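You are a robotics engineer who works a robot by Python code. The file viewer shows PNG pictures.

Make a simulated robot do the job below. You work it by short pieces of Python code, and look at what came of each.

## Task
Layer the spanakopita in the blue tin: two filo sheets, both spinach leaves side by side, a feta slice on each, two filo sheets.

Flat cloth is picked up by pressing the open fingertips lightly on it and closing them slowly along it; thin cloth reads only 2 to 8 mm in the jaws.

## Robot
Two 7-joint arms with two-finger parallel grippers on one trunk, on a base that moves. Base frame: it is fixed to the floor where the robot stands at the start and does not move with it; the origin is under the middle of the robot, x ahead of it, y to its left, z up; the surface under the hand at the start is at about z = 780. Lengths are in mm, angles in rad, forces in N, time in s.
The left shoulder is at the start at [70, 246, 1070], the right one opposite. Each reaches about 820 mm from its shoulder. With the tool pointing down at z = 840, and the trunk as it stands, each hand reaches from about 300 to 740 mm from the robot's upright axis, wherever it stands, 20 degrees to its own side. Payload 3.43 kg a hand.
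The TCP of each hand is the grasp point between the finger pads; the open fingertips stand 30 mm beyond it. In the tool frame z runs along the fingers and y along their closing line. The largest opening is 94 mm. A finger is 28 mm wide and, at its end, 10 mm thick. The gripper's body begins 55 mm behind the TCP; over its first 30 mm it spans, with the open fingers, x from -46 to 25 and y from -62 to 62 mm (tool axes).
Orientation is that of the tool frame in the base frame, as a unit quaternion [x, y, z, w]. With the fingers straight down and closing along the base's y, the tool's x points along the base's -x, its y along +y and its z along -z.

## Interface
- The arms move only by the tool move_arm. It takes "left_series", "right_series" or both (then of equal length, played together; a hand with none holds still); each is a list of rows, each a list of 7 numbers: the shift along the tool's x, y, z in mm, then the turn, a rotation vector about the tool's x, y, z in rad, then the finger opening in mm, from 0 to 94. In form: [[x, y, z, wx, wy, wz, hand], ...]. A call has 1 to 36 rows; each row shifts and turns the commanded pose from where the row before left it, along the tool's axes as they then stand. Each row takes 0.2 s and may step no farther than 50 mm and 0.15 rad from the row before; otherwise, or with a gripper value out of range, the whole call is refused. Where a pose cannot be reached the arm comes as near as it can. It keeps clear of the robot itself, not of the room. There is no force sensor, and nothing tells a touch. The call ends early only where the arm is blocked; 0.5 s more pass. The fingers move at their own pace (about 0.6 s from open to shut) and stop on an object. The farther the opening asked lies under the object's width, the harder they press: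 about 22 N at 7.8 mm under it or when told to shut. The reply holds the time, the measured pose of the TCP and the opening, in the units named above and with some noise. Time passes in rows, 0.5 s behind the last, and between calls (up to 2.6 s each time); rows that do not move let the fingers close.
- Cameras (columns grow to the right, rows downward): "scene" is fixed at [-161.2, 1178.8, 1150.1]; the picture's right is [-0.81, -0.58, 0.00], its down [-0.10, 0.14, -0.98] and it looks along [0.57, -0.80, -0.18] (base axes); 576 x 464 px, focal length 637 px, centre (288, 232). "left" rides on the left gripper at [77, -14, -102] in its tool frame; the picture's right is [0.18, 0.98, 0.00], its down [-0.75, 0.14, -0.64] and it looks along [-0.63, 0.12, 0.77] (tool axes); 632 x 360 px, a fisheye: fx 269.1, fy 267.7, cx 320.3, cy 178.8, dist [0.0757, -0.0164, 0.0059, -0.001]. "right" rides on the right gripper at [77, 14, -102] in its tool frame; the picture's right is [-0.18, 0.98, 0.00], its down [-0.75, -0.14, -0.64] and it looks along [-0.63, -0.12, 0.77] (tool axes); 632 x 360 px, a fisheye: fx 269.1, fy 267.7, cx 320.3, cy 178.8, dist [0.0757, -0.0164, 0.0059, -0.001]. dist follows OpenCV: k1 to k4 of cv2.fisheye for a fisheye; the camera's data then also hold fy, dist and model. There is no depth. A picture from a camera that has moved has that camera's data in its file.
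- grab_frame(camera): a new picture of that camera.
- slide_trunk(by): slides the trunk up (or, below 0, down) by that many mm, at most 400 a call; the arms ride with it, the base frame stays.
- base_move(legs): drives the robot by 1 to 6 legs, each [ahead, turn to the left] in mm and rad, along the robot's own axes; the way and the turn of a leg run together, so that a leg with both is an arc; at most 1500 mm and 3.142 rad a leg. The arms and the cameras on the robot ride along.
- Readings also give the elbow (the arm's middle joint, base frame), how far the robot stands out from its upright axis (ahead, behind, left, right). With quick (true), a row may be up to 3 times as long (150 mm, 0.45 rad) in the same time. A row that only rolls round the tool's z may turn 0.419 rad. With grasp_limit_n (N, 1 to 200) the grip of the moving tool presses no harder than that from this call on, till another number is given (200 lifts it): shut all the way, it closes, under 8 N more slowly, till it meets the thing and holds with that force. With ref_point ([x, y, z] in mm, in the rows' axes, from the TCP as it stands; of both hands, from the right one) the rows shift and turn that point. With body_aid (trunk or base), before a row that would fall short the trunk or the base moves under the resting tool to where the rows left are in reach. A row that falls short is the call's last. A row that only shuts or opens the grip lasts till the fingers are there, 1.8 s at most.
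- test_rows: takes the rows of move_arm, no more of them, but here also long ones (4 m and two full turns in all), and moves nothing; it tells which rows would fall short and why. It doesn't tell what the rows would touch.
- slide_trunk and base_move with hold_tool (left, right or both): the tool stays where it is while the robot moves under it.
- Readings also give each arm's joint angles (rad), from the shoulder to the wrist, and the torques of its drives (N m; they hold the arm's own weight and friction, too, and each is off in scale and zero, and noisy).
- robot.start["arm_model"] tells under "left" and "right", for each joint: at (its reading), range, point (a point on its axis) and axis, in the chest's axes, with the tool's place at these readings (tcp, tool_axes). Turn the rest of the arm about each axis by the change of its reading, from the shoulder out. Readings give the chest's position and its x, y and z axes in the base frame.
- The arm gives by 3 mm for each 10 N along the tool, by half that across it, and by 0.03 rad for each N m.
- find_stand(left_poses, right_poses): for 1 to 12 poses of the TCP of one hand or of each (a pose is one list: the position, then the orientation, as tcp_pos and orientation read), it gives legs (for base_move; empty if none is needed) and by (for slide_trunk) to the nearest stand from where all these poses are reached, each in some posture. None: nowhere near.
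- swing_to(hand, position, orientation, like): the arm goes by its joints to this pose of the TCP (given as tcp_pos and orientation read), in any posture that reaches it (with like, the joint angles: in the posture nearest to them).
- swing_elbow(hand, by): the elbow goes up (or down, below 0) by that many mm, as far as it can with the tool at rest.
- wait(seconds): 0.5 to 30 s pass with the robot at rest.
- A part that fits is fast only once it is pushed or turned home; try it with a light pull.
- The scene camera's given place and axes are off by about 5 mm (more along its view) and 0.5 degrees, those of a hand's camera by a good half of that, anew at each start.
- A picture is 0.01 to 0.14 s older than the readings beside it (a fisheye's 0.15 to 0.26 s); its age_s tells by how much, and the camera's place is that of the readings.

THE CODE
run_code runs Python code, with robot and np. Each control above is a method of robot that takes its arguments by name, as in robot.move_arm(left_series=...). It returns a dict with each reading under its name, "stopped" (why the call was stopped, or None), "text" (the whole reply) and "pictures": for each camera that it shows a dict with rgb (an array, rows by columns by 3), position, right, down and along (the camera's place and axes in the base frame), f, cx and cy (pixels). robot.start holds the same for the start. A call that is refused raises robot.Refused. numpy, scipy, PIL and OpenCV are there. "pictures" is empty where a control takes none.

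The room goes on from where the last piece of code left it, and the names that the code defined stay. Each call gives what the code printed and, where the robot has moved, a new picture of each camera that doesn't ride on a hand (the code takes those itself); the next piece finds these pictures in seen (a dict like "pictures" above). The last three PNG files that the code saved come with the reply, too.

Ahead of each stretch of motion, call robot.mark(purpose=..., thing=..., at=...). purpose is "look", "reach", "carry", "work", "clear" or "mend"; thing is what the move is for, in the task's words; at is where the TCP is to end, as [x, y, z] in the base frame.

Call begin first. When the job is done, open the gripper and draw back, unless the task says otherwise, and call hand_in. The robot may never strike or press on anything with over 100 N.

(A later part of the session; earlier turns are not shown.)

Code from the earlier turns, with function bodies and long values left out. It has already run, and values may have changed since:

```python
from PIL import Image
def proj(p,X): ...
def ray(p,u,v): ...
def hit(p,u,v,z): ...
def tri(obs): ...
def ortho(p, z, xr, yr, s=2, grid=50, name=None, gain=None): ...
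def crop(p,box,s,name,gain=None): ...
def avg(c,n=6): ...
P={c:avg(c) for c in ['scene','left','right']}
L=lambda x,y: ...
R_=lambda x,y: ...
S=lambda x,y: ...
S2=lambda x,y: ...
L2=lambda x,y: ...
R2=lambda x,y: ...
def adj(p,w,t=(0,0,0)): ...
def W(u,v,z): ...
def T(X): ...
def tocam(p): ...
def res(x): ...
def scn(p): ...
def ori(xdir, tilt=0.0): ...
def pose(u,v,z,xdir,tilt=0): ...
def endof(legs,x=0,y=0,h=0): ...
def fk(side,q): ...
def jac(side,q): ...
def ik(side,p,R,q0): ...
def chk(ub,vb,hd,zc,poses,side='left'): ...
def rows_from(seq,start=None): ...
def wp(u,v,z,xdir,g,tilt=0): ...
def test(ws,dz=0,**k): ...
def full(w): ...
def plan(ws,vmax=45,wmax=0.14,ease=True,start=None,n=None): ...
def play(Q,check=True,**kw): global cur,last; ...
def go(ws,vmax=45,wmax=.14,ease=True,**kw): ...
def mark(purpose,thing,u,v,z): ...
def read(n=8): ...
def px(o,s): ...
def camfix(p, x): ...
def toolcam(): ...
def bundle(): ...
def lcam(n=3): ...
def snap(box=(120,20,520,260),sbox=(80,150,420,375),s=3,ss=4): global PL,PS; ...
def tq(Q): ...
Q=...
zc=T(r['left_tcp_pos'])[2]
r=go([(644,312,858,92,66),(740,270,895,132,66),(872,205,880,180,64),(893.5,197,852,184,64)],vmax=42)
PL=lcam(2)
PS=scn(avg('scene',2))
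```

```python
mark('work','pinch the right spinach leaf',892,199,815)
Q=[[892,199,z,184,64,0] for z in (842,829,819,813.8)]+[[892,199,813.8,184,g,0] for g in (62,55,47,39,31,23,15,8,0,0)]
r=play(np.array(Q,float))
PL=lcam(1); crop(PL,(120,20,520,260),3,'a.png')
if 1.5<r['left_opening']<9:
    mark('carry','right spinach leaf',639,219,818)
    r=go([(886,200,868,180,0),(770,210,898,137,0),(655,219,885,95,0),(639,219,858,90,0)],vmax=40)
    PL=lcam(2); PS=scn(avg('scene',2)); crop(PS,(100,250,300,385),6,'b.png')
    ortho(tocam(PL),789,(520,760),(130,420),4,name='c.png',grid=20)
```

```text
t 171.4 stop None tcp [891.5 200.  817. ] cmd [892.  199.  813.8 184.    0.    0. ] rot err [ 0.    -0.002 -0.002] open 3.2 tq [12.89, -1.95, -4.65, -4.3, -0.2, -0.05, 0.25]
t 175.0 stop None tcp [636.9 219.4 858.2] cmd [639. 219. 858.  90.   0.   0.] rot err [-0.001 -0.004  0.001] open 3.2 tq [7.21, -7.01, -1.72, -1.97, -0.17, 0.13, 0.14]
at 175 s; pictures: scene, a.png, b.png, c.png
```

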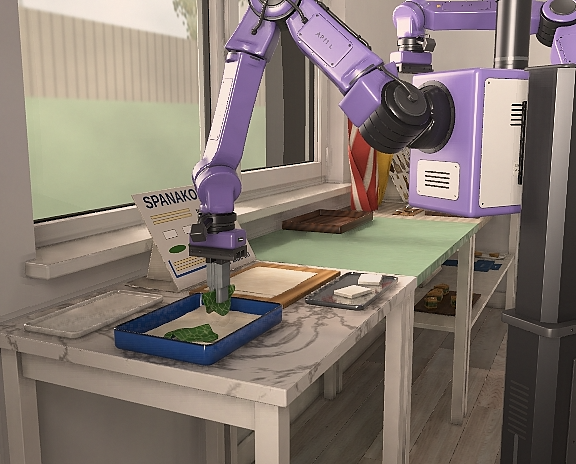

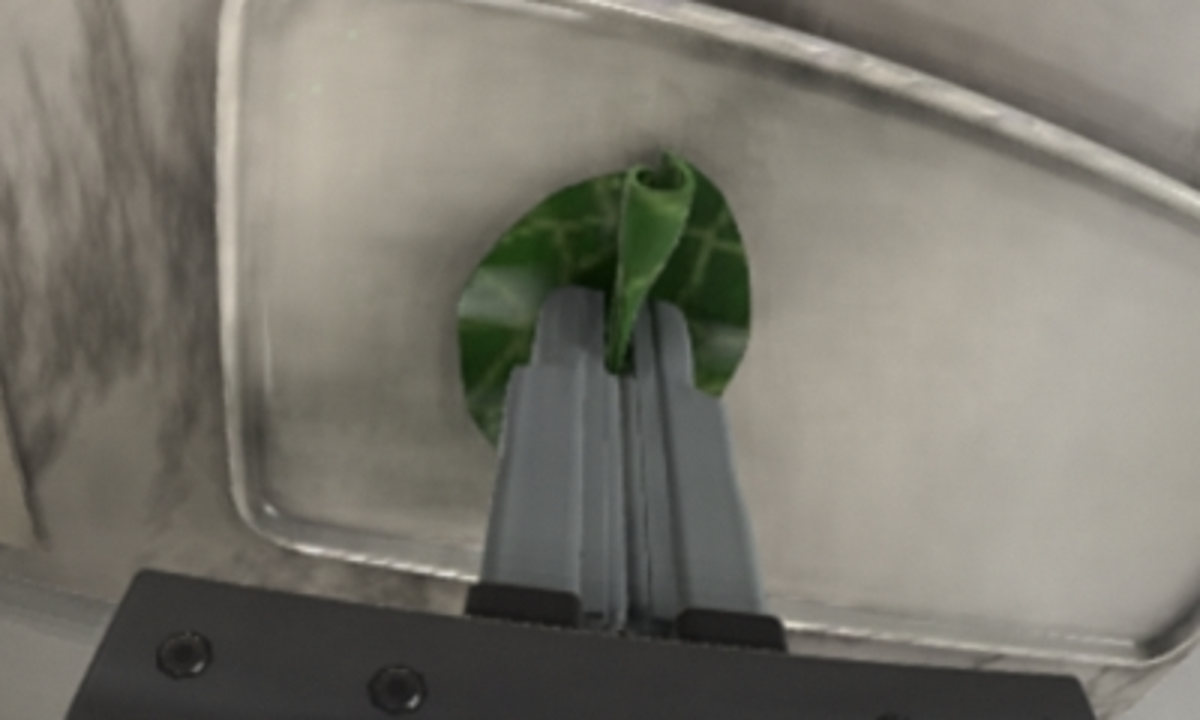

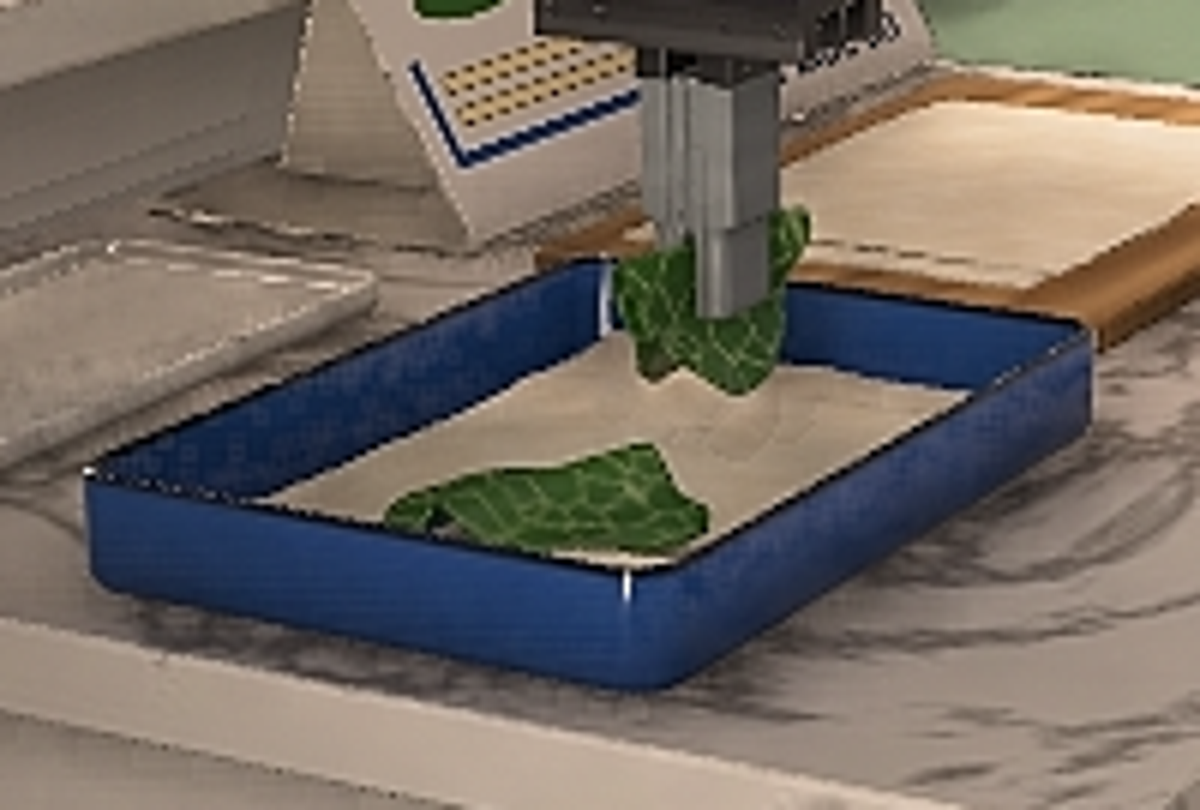

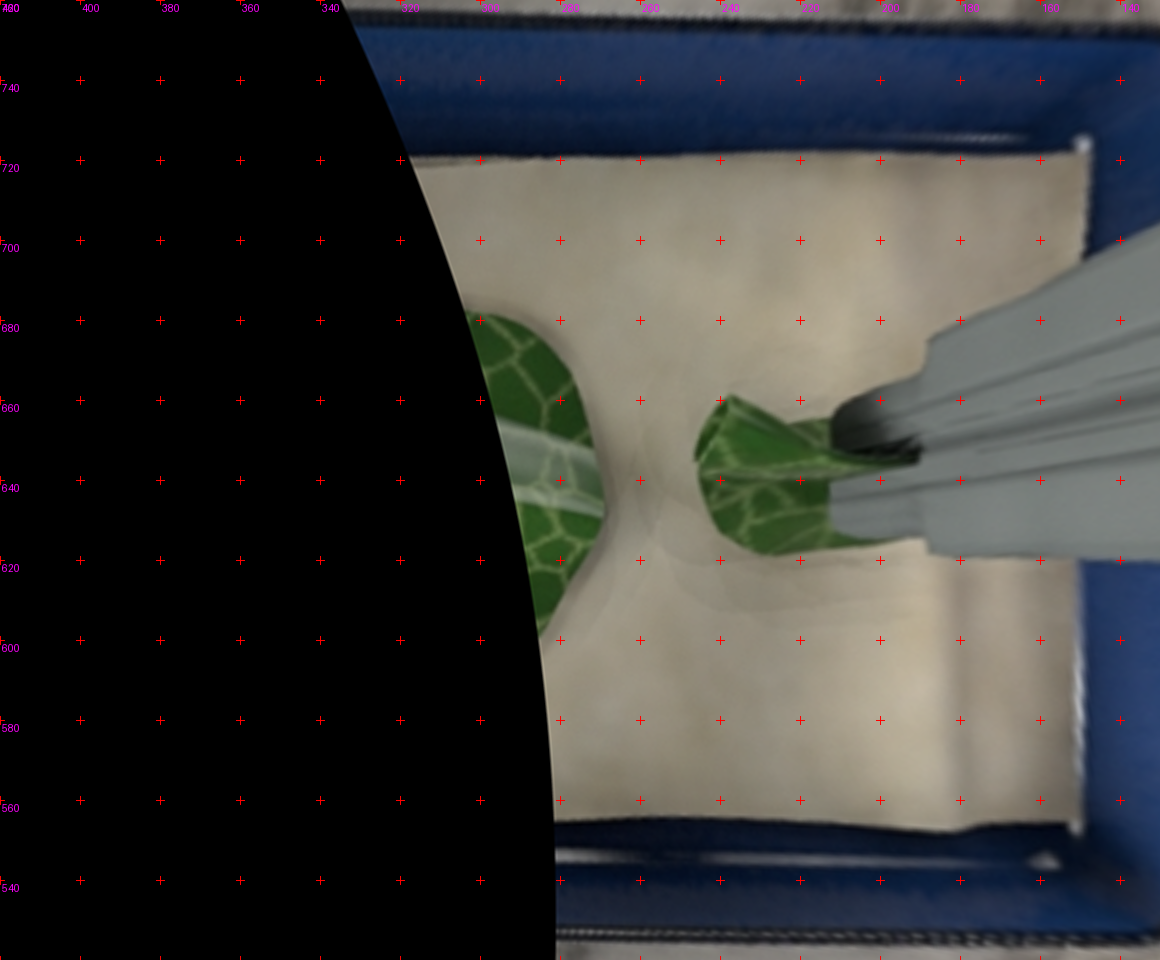

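```python
Q=[[640,220,z,90,0,0] for z in (850,841,833,826,820,815.5)]
r=play(np.array(Q,float))
PL=lcam(1); crop(PL,(170,20,470,240),4,'a.png')
mark('work','spread the right spinach leaf',640,220,818)
r=play(np.array([[640,220,815.5,90,g,0] for g in (8,17,26,35,44,53,61,67,67)],float))
PL=lcam(1); crop(PL,(170,20,470,240),4,'b.png')
```

```text
t 176.7 stop None tcp [640.1 221.4 819.4] cmd [640.  220.  815.5  90.    0.    0. ] rot err [-0.003 -0.003 -0.001] open 3.2 tq [6.42, -6.54, -1.52, -1.92, -0.19, 0.18, 0.13]
t 180.5 stop None tcp [641.3 220.5 819.3] cmd [640.  220.  815.5  90.   67.    0. ] rot err [-0.003 -0.003 -0.001] open 66.0 tq [5.89, -6.26, -1.94, -1.03, -0.15, -0.01, 0.22]
at 181 s; pictures: scene, a.png, b.png
```

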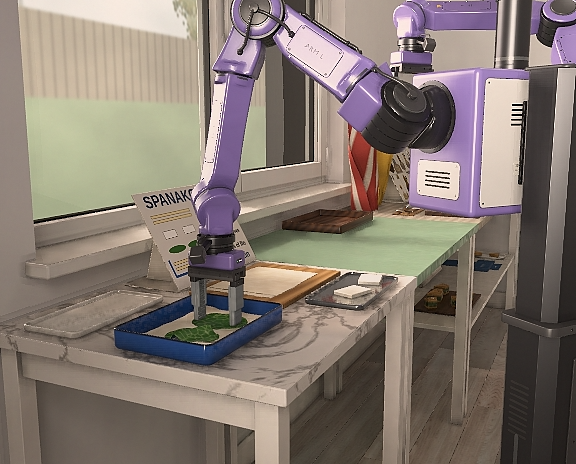

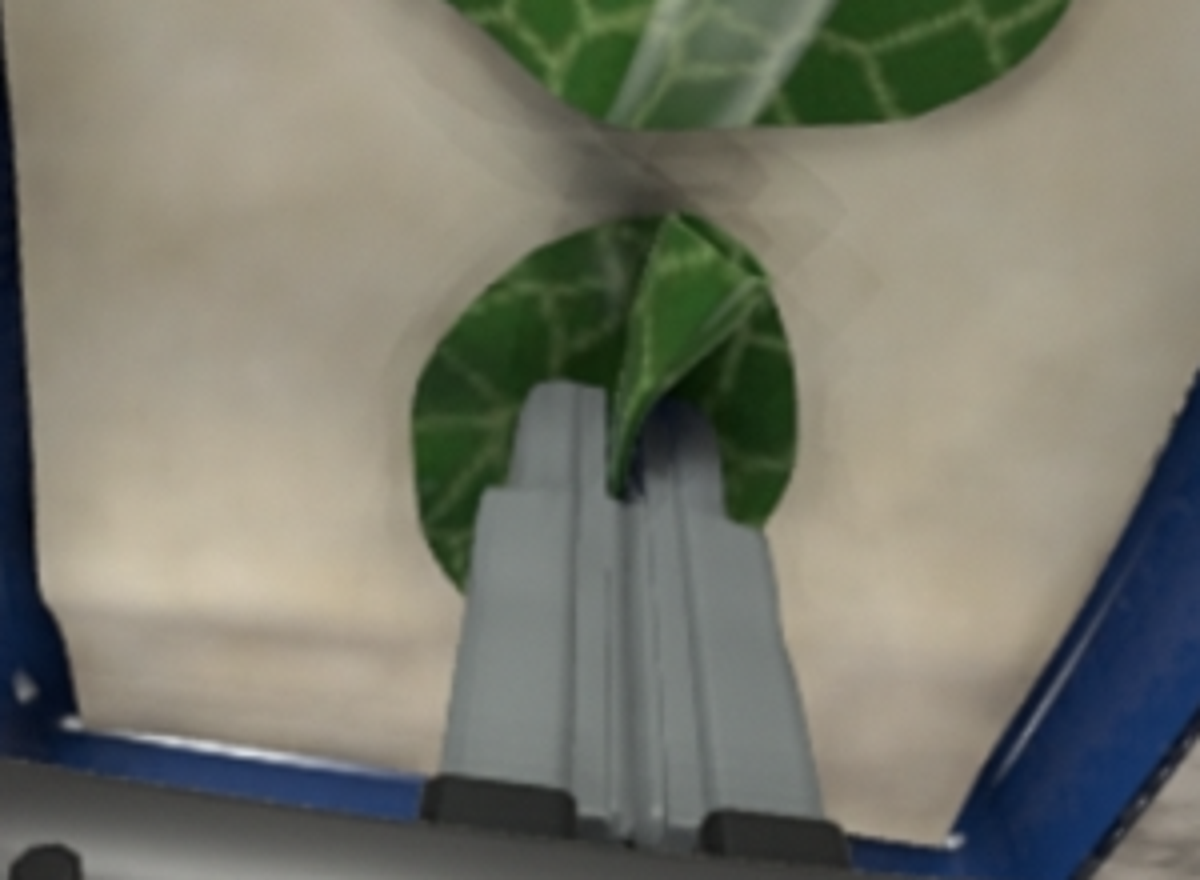

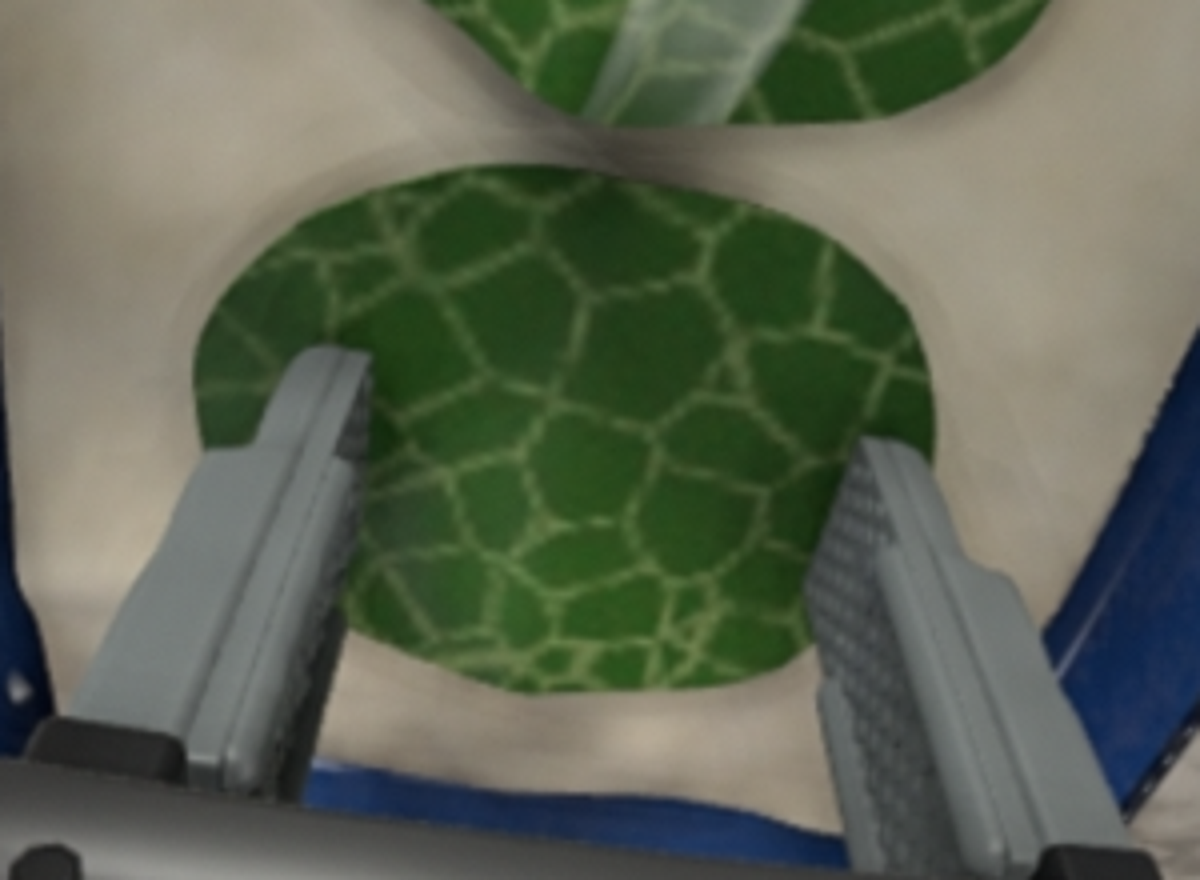

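```python
mark('reach','first feta slice',486,-79.5,816)
ws=[(640,217,858,90,67),(615,60,892,82,70),(505,-72,880,73,70),(486,-79.5,856,71.6,70)]
print(tq(plan(ws+[(486,-79.5,816,71.6,70)],42)))
r=go(ws,vmax=42)
PL=lcam(3); PS=scn(avg('scene',2)); crop(PL,(0,0,632,360),2,'a.png'); crop(PS,(100,230,420,385),4,'b.png')
ortho(tocam(PL),794.5,(410,570),(-260,0),5,name='c.png',grid=20)
```

```text
every row is in reach
t 183.5 stop None tcp [484.1 -77.8 857.3] cmd [486.  -79.5 856.   71.6  70.    0. ] rot err [-0.003 -0.005 -0.006] open 69.7 tq [7.89, 3.28, -1.11, -0.83, -0.22, 0.1, 0.16]
at 184 s; pictures: scene, a.png, b.png, c.png
```

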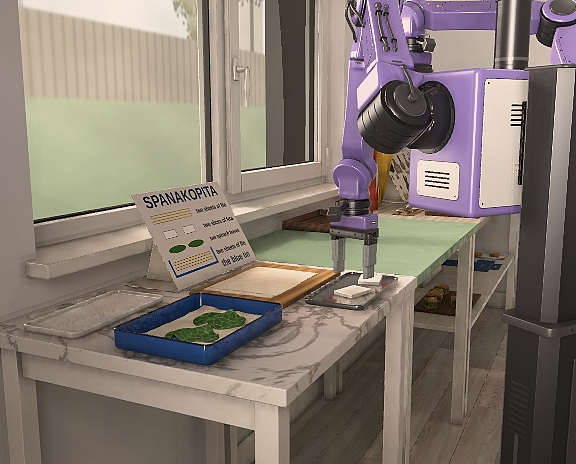

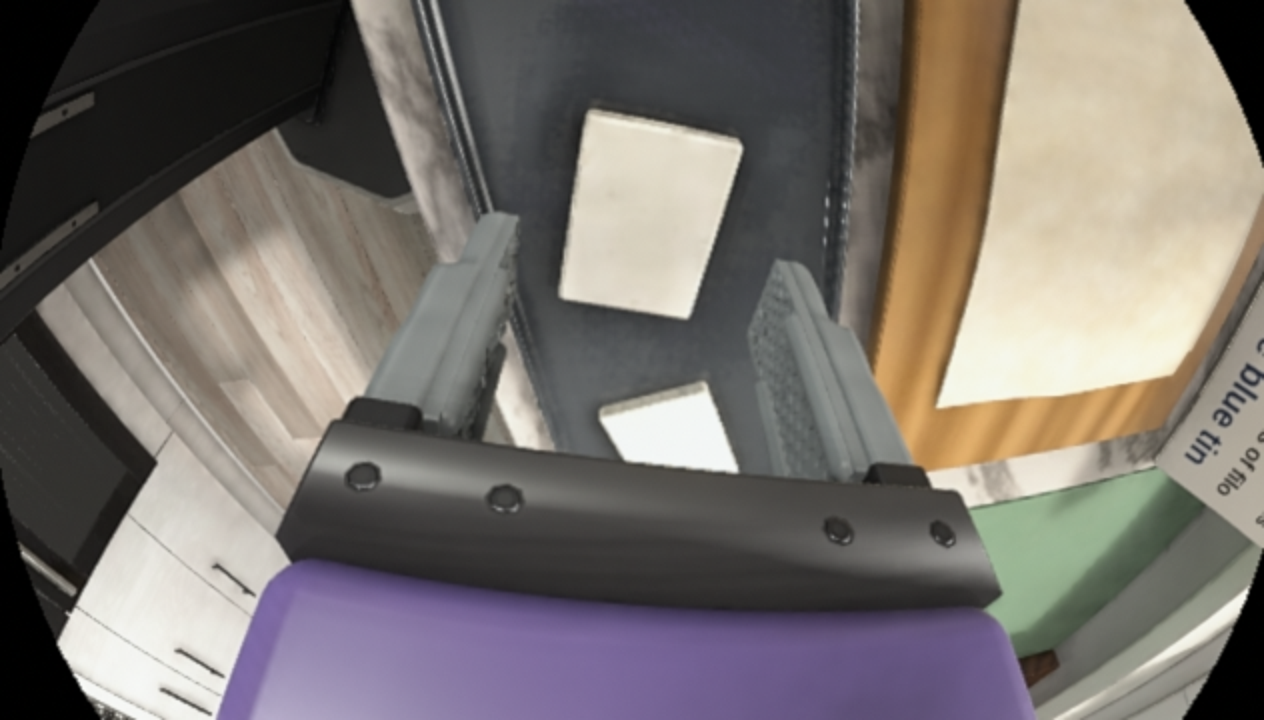

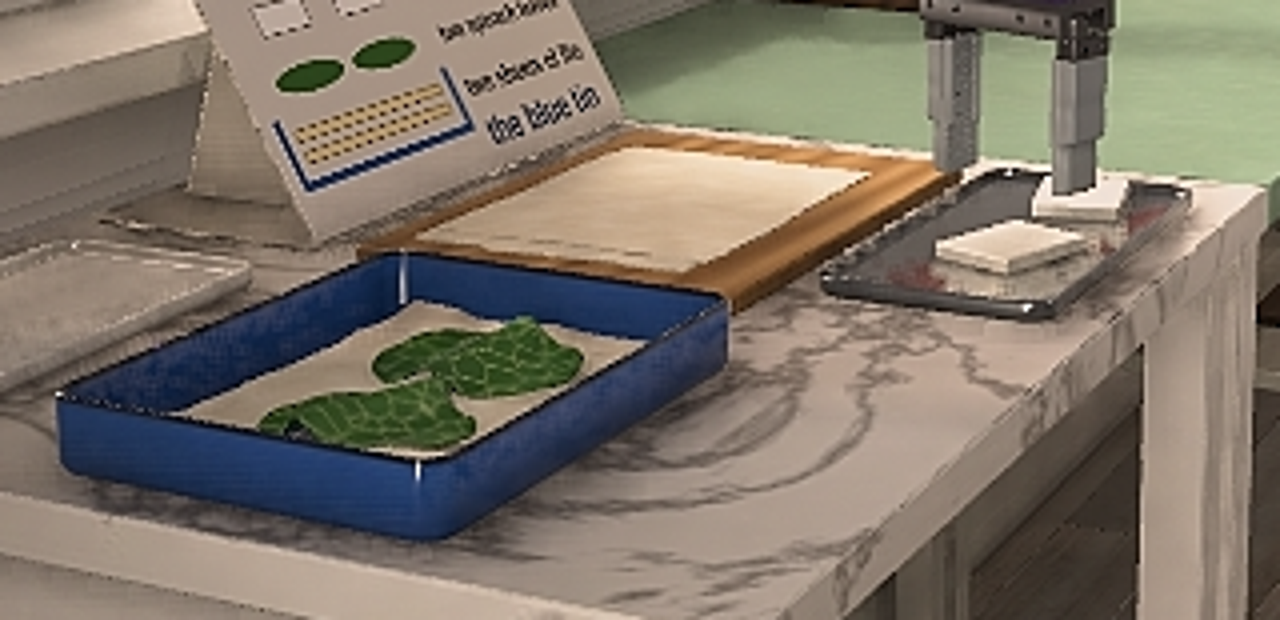

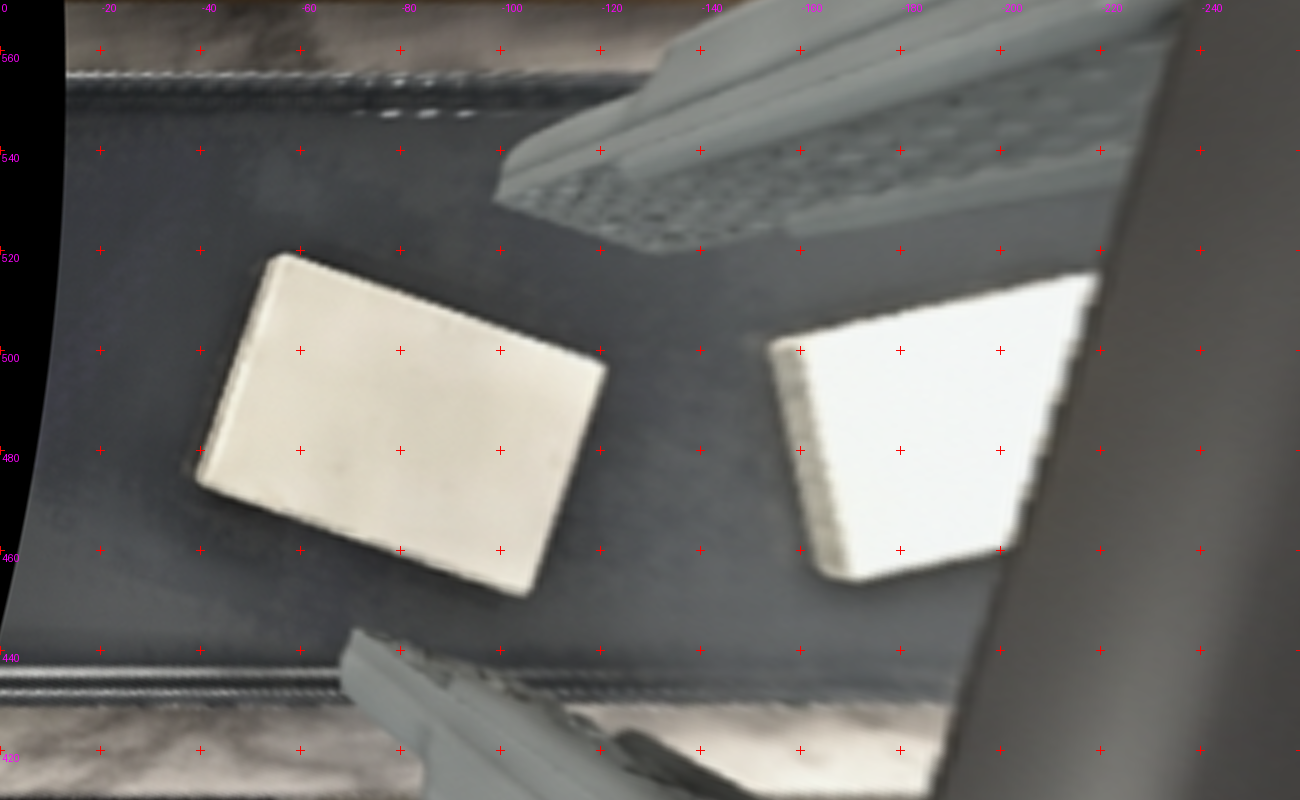

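```python
mark('reach','first feta slice',485,-81,816)
Q=[[486,-82,845,71,66,0],[486,-82,832,71,62,0],[486,-82,822,71,62,0],[486,-82,817,71,62,0],[486,-82,815.5,71,62,0]]
r=play(np.array(Q,float))
mark('work','grip the first feta slice',485,-81,816)
r=play(np.array([[486,-82,816,71,0,0],[486,-82,816,71,0,0]],float),grasp_limit_n=6)
PL=lcam(1); crop(PL,(120,20,520,260),3,'a.png')
```

```text
t 184.9 stop None tcp [485.8 -80.6 818.3] cmd [486.  -82.  815.5  71.   62.    0. ] rot err [ 0.001 -0.004  0.001] open 61.8 tq [8.93, 2.45, -0.16, -0.67, -0.22, 0.11, 0.2]
t 186.2 stop None tcp [485.4 -80.4 817.3] cmd [486. -82. 816.  71.   0.   0.] rot err [-0.003 -0.003  0.005] open 49.3 tq [9.33, 2.25, -0.63, -0.44, -0.13, 0.0, 0.16]
at 186 s; pictures: scene, a.png
```

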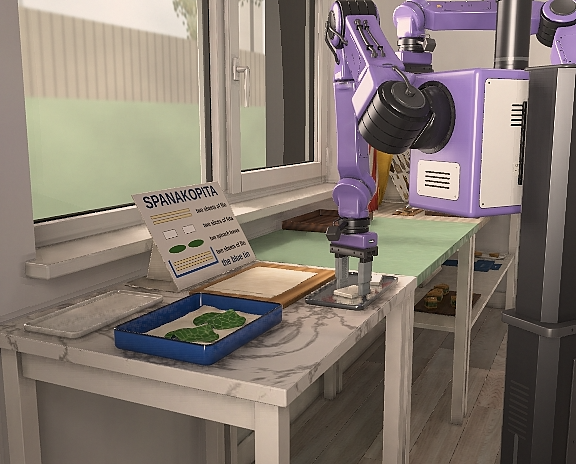

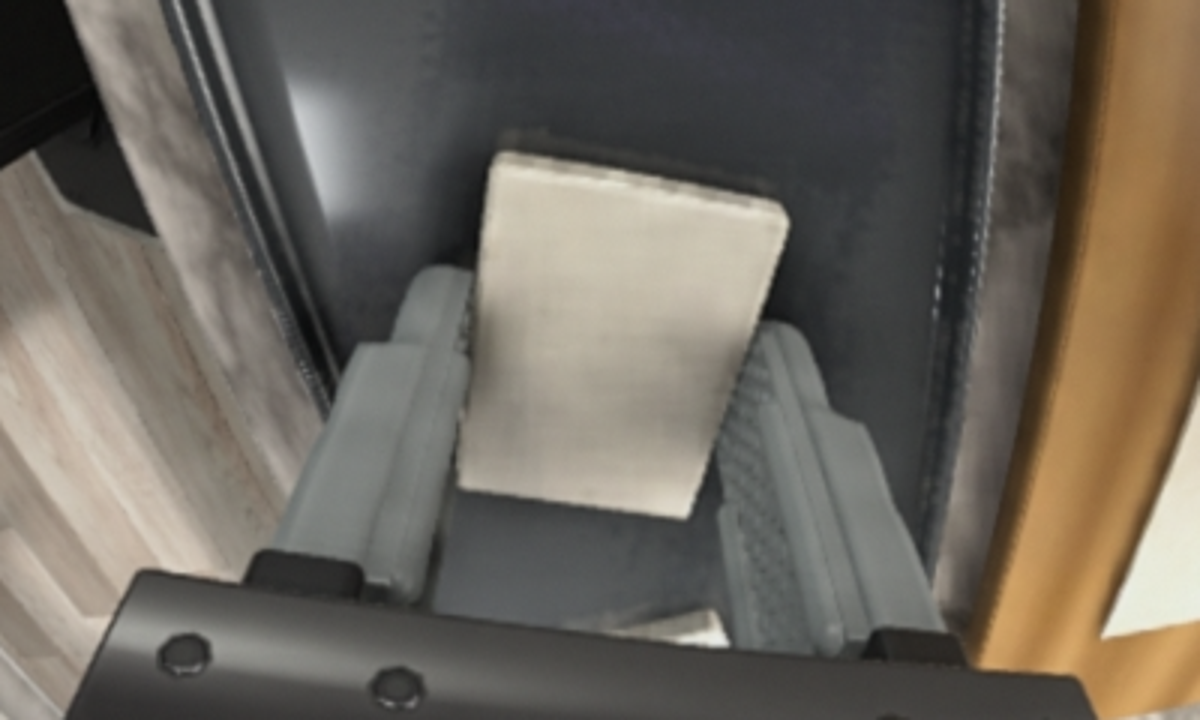

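```python
mark('carry','first feta slice',640,314,821)
ws=[(490,-78,862,74,0),(600,60,888,115,0),(638,270,880,168,0),(640,314,858,180,0)]
r=go(ws,vmax=42)
PL=lcam(2); PS=scn(avg('scene',2)); crop(PL,(0,0,632,360),2,'a.png'); crop(PS,(100,250,300,385),6,'b.png')
ortho(tocam(PL),790,(520,760),(130,420),4,name='c.png',grid=20)
```

```text
t 190.0 stop None tcp [639.3 312.5 859.5] cmd [640. 314. 858. 180.   0.   0.] rot err [ 0.004  0.002 -0.002] open 0.0 tq [5.63, -7.66, -4.64, -2.62, -0.21, -0.1, 0.22]
at 190 s; pictures: scene, a.png, b.png, c.png
```

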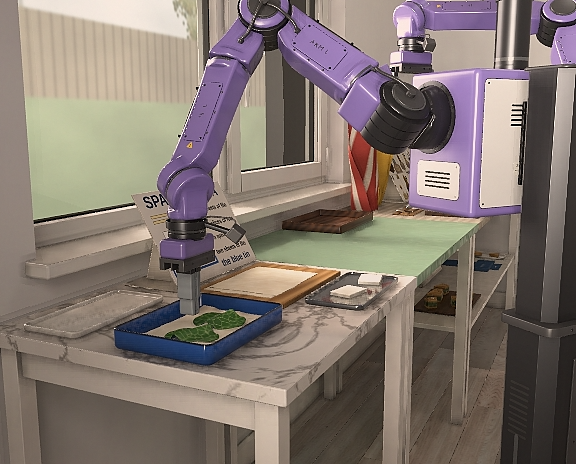

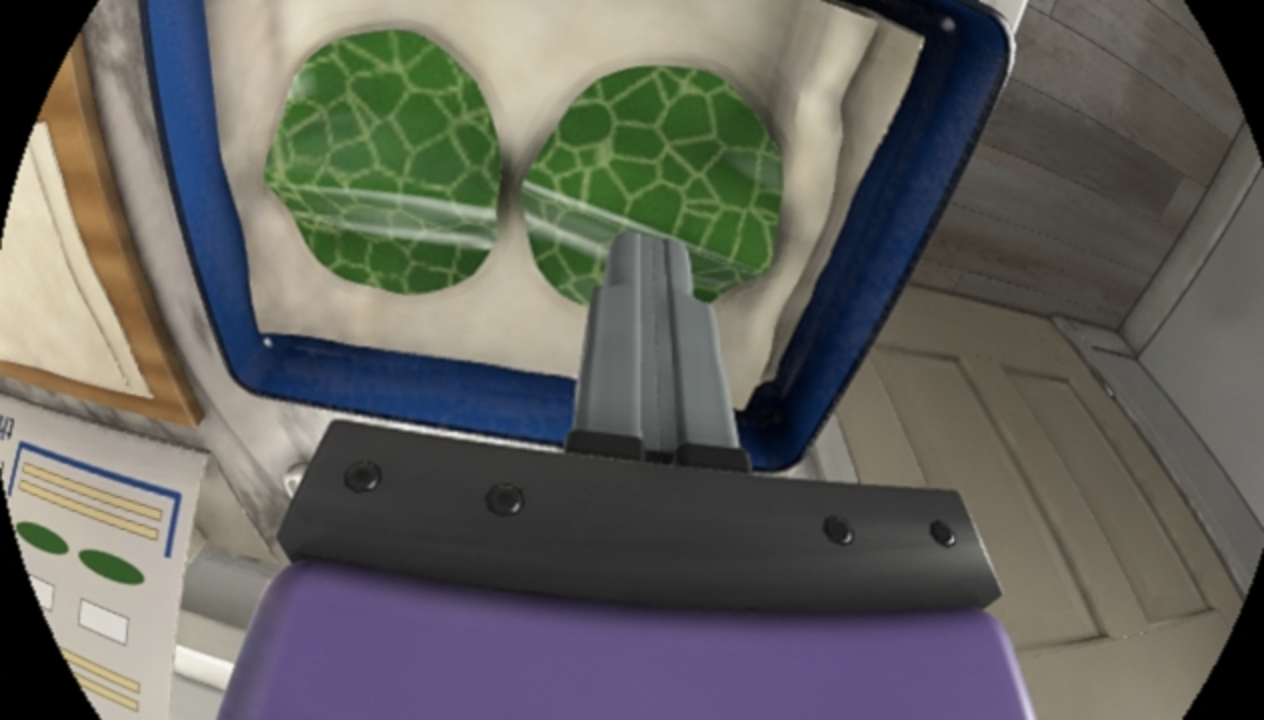

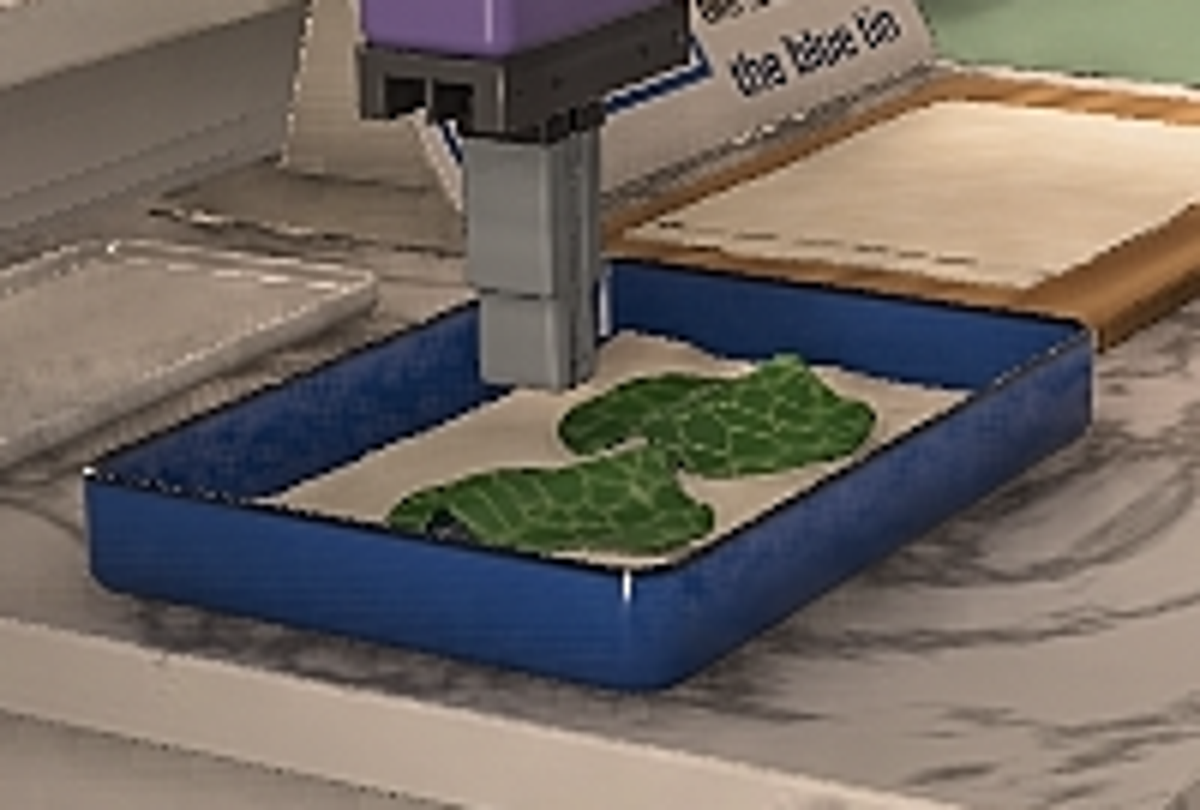

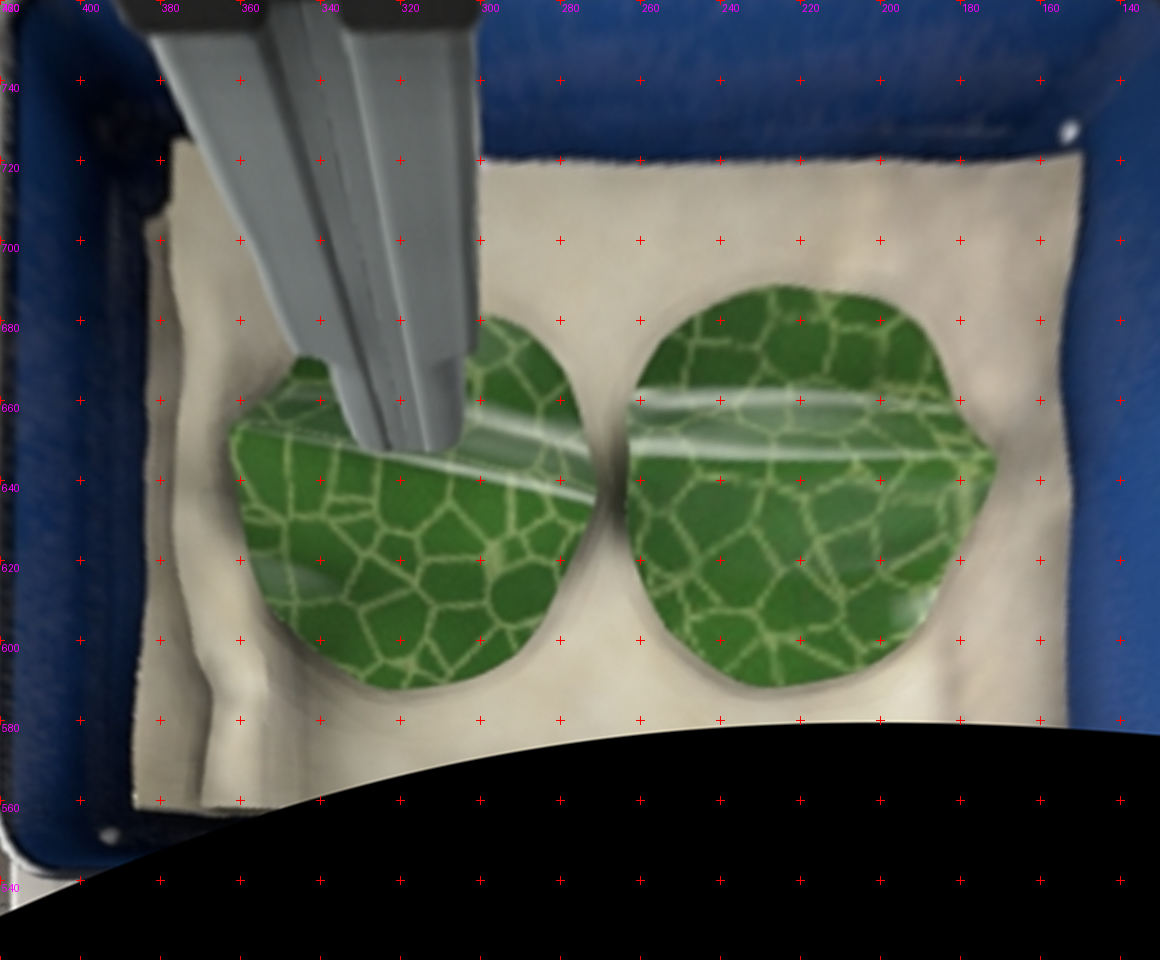

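```python
PS=scn(avg('scene',5)); a=crop(PS,(300,262,400,312),12,'a.png'); b=crop(P['scene'],(300,262,400,312),12,'a.png')
Image.fromarray(np.vstack([np.array(b),np.array(a)])).save('a.png')
s12=px((300,262),12)
```

```text
at 190 s; pictures: a.png
```

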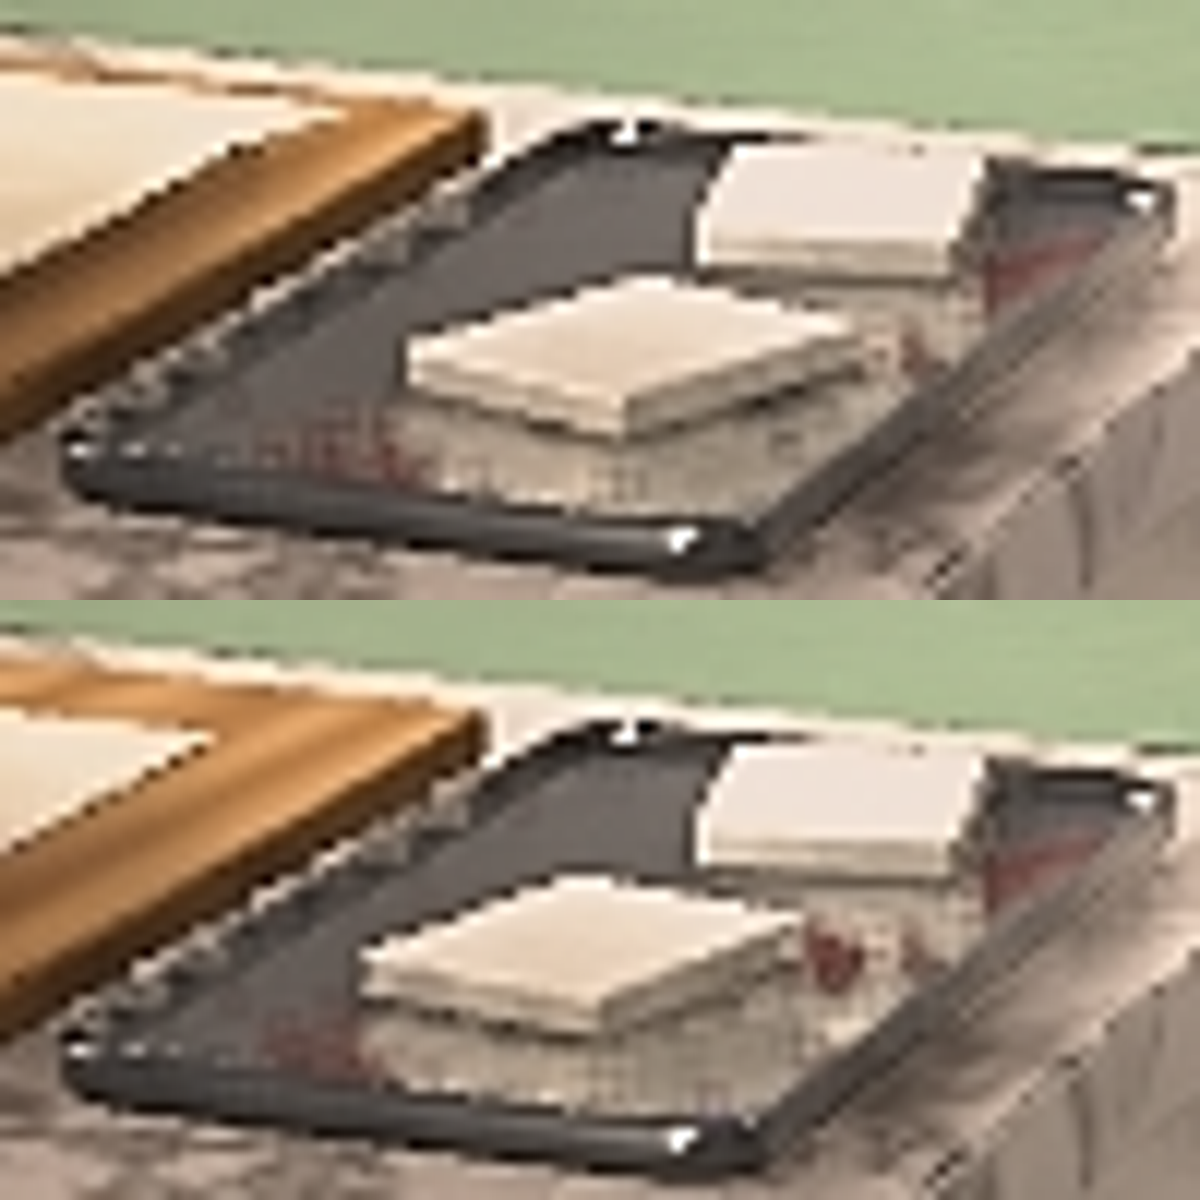

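```python
mark('mend','first feta slice, slipped from the grip',493,-78,815)
ws=[(636,260,885,165,30),(600,60,890,113,62),(505,-68,876,73,66),(492,-78,854,70,66)]
r=go(ws,vmax=45,grasp_limit_n=200)
PL=lcam(3); crop(PL,(120,20,520,260),3,'a.png')
ortho(tocam(PL),794,(410,570),(-200,0),6,name='c.png',grid=20)
```

```text
t 194.0 stop None tcp [492.2 -78.4 853. ] cmd [492. -78. 854.  70.  66.   0.] rot err [-0.002 -0.001 -0.003] open 66.4 tq [9.47, 2.32, -1.41, -1.4, -0.05, -0.04, 0.22]
at 194 s; pictures: scene, a.png, c.png
```

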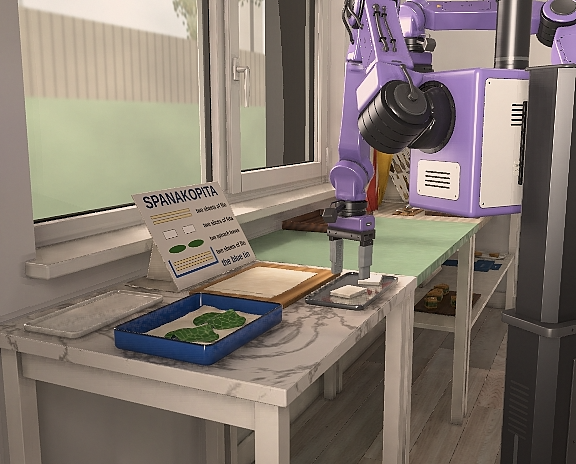

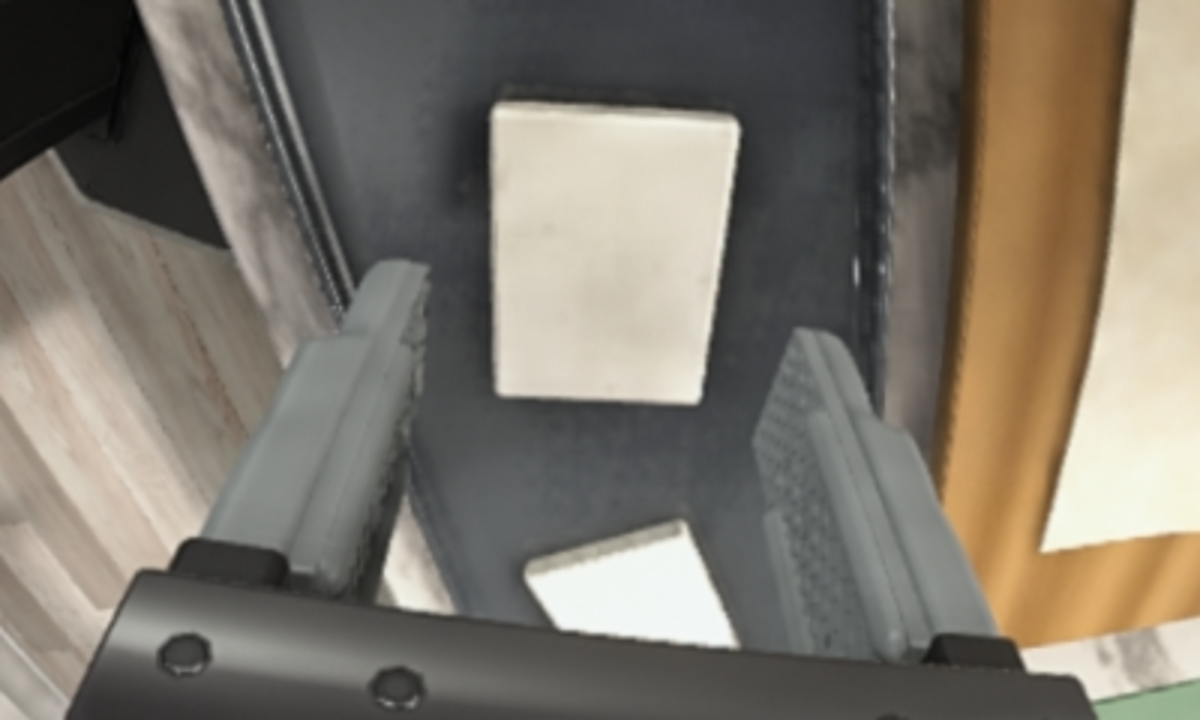

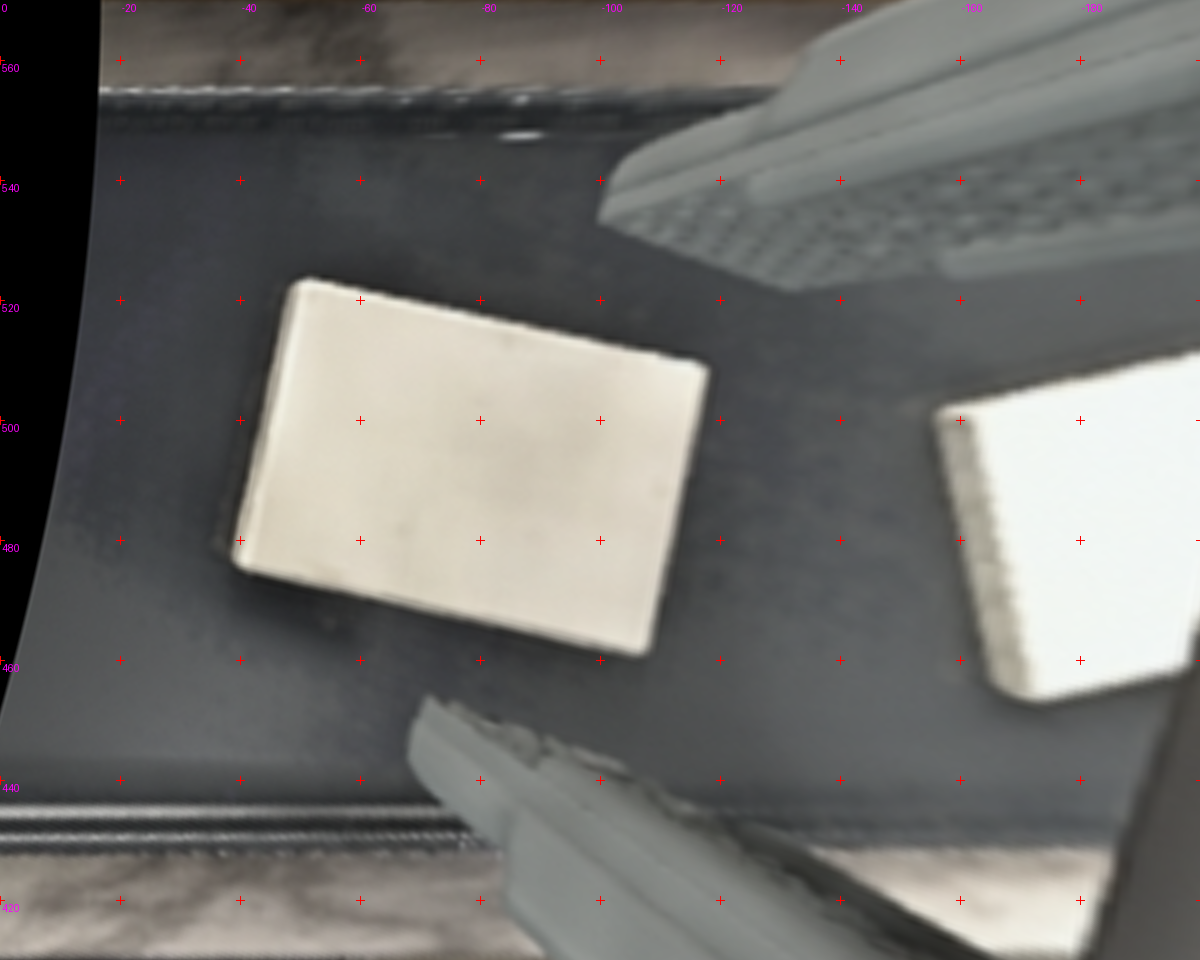

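```python
Q=[[492,-79,843,73,64,0],[492,-79,831,76,62,0],[492,-79,821,77.6,62,0],[492,-79,816,77.6,62,0],[492,-79,813,77.6,62,0]]
r=play(np.array(Q,float))
PL=lcam(2); crop(PL,(220,40,420,220),6,'a.png')
```

```text
t 195.4 stop None tcp [493.  -78.5 815. ] cmd [492.  -79.  813.   77.6  62.    0. ] rot err [ 0.     0.    -0.003] open 62.0 tq [7.97, 1.18, -0.27, -0.44, -0.01, -0.16, 0.22]
at 195 s; pictures: scene, a.png
```

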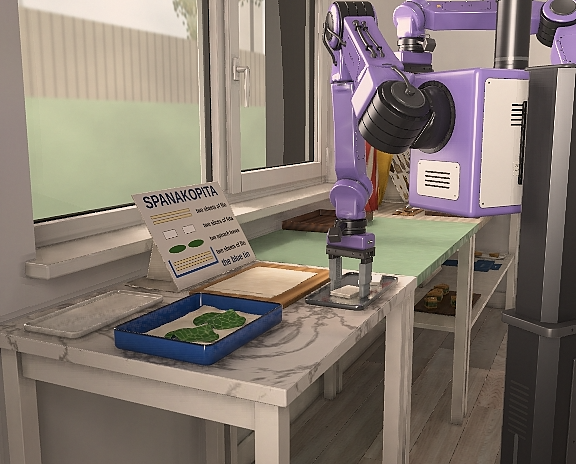

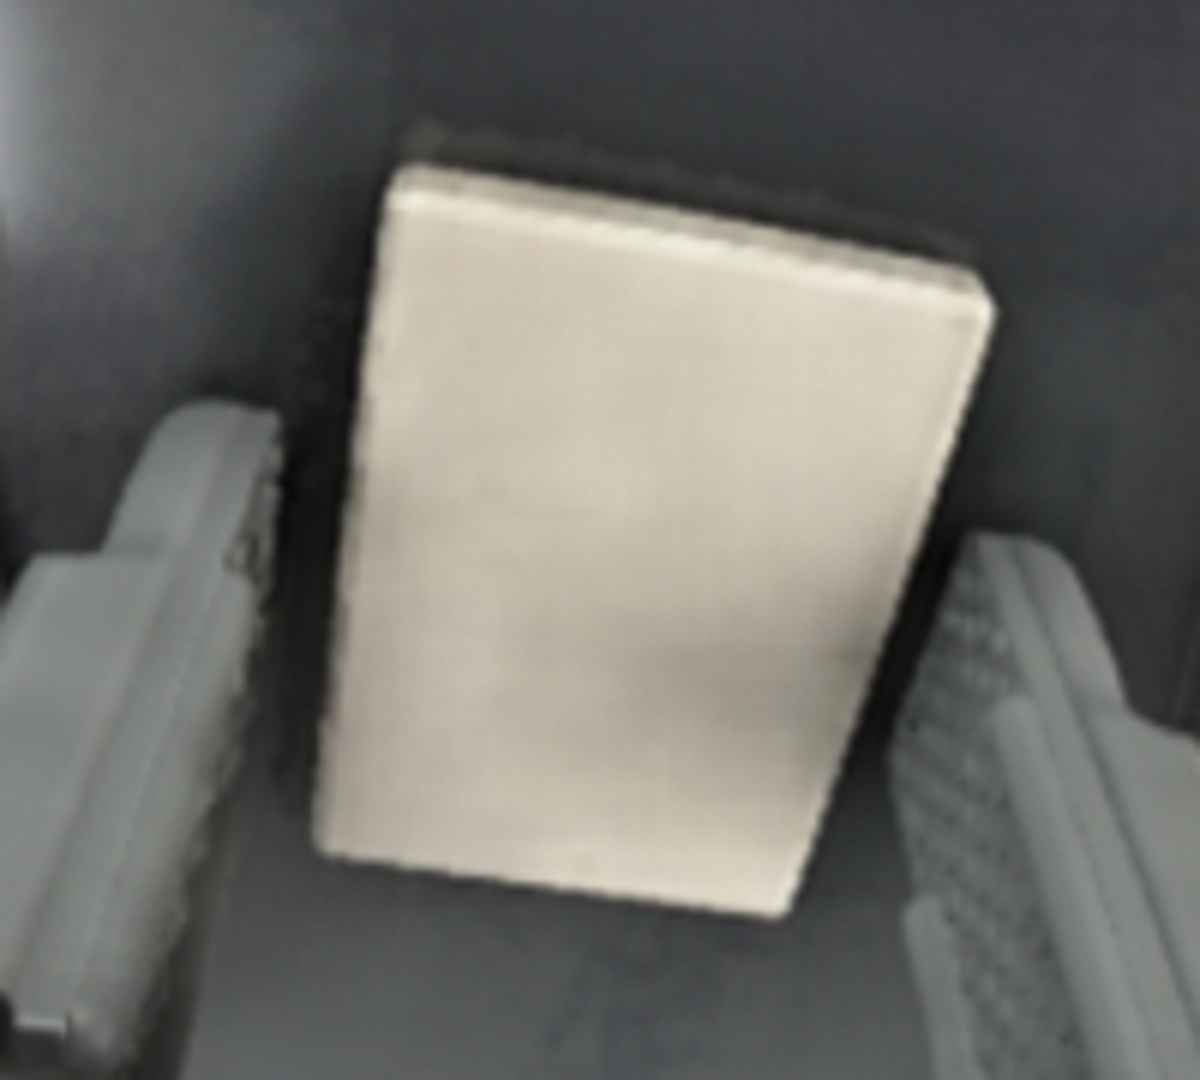

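```python
mark('work','grip the first feta slice',492,-79,815)
r=play(np.array([[492,-79,814.6,77.6,g,0] for g in (54,0,0,0)],float),grasp_limit_n=12)
PL=lcam(1); crop(PL,(220,40,420,220),6,'a.png')
mark('carry','first feta slice',638,315,820)
r=play(np.array([[492,-79,z,77.6,0,0] for z in (817,822,830)],float))
PL=lcam(1); crop(PL,(220,40,420,220),6,'b.png'); crop(robot.grab_frame(camera='scene')['pictures']['scene'],(300,250,400,312),10,'c.png')
```

```text
t 196.8 stop None tcp [490.9 -77.8 815.3] cmd [492.  -79.  814.6  77.6   0.    0. ] rot err [ 0.     0.    -0.003] open 49.4 tq [9.87, 2.4, -0.51, -0.58, -0.13, 0.08, 0.24]
t 198.0 stop None tcp [491.9 -78.6 832.1] cmd [492.  -79.  830.   77.6   0.    0. ] rot err [ 0.     0.    -0.003] open 49.4 tq [9.71, 2.04, -0.94, -0.64, -0.02, -0.09, 0.23]
at 198 s; pictures: scene, a.png, b.png, c.png
```

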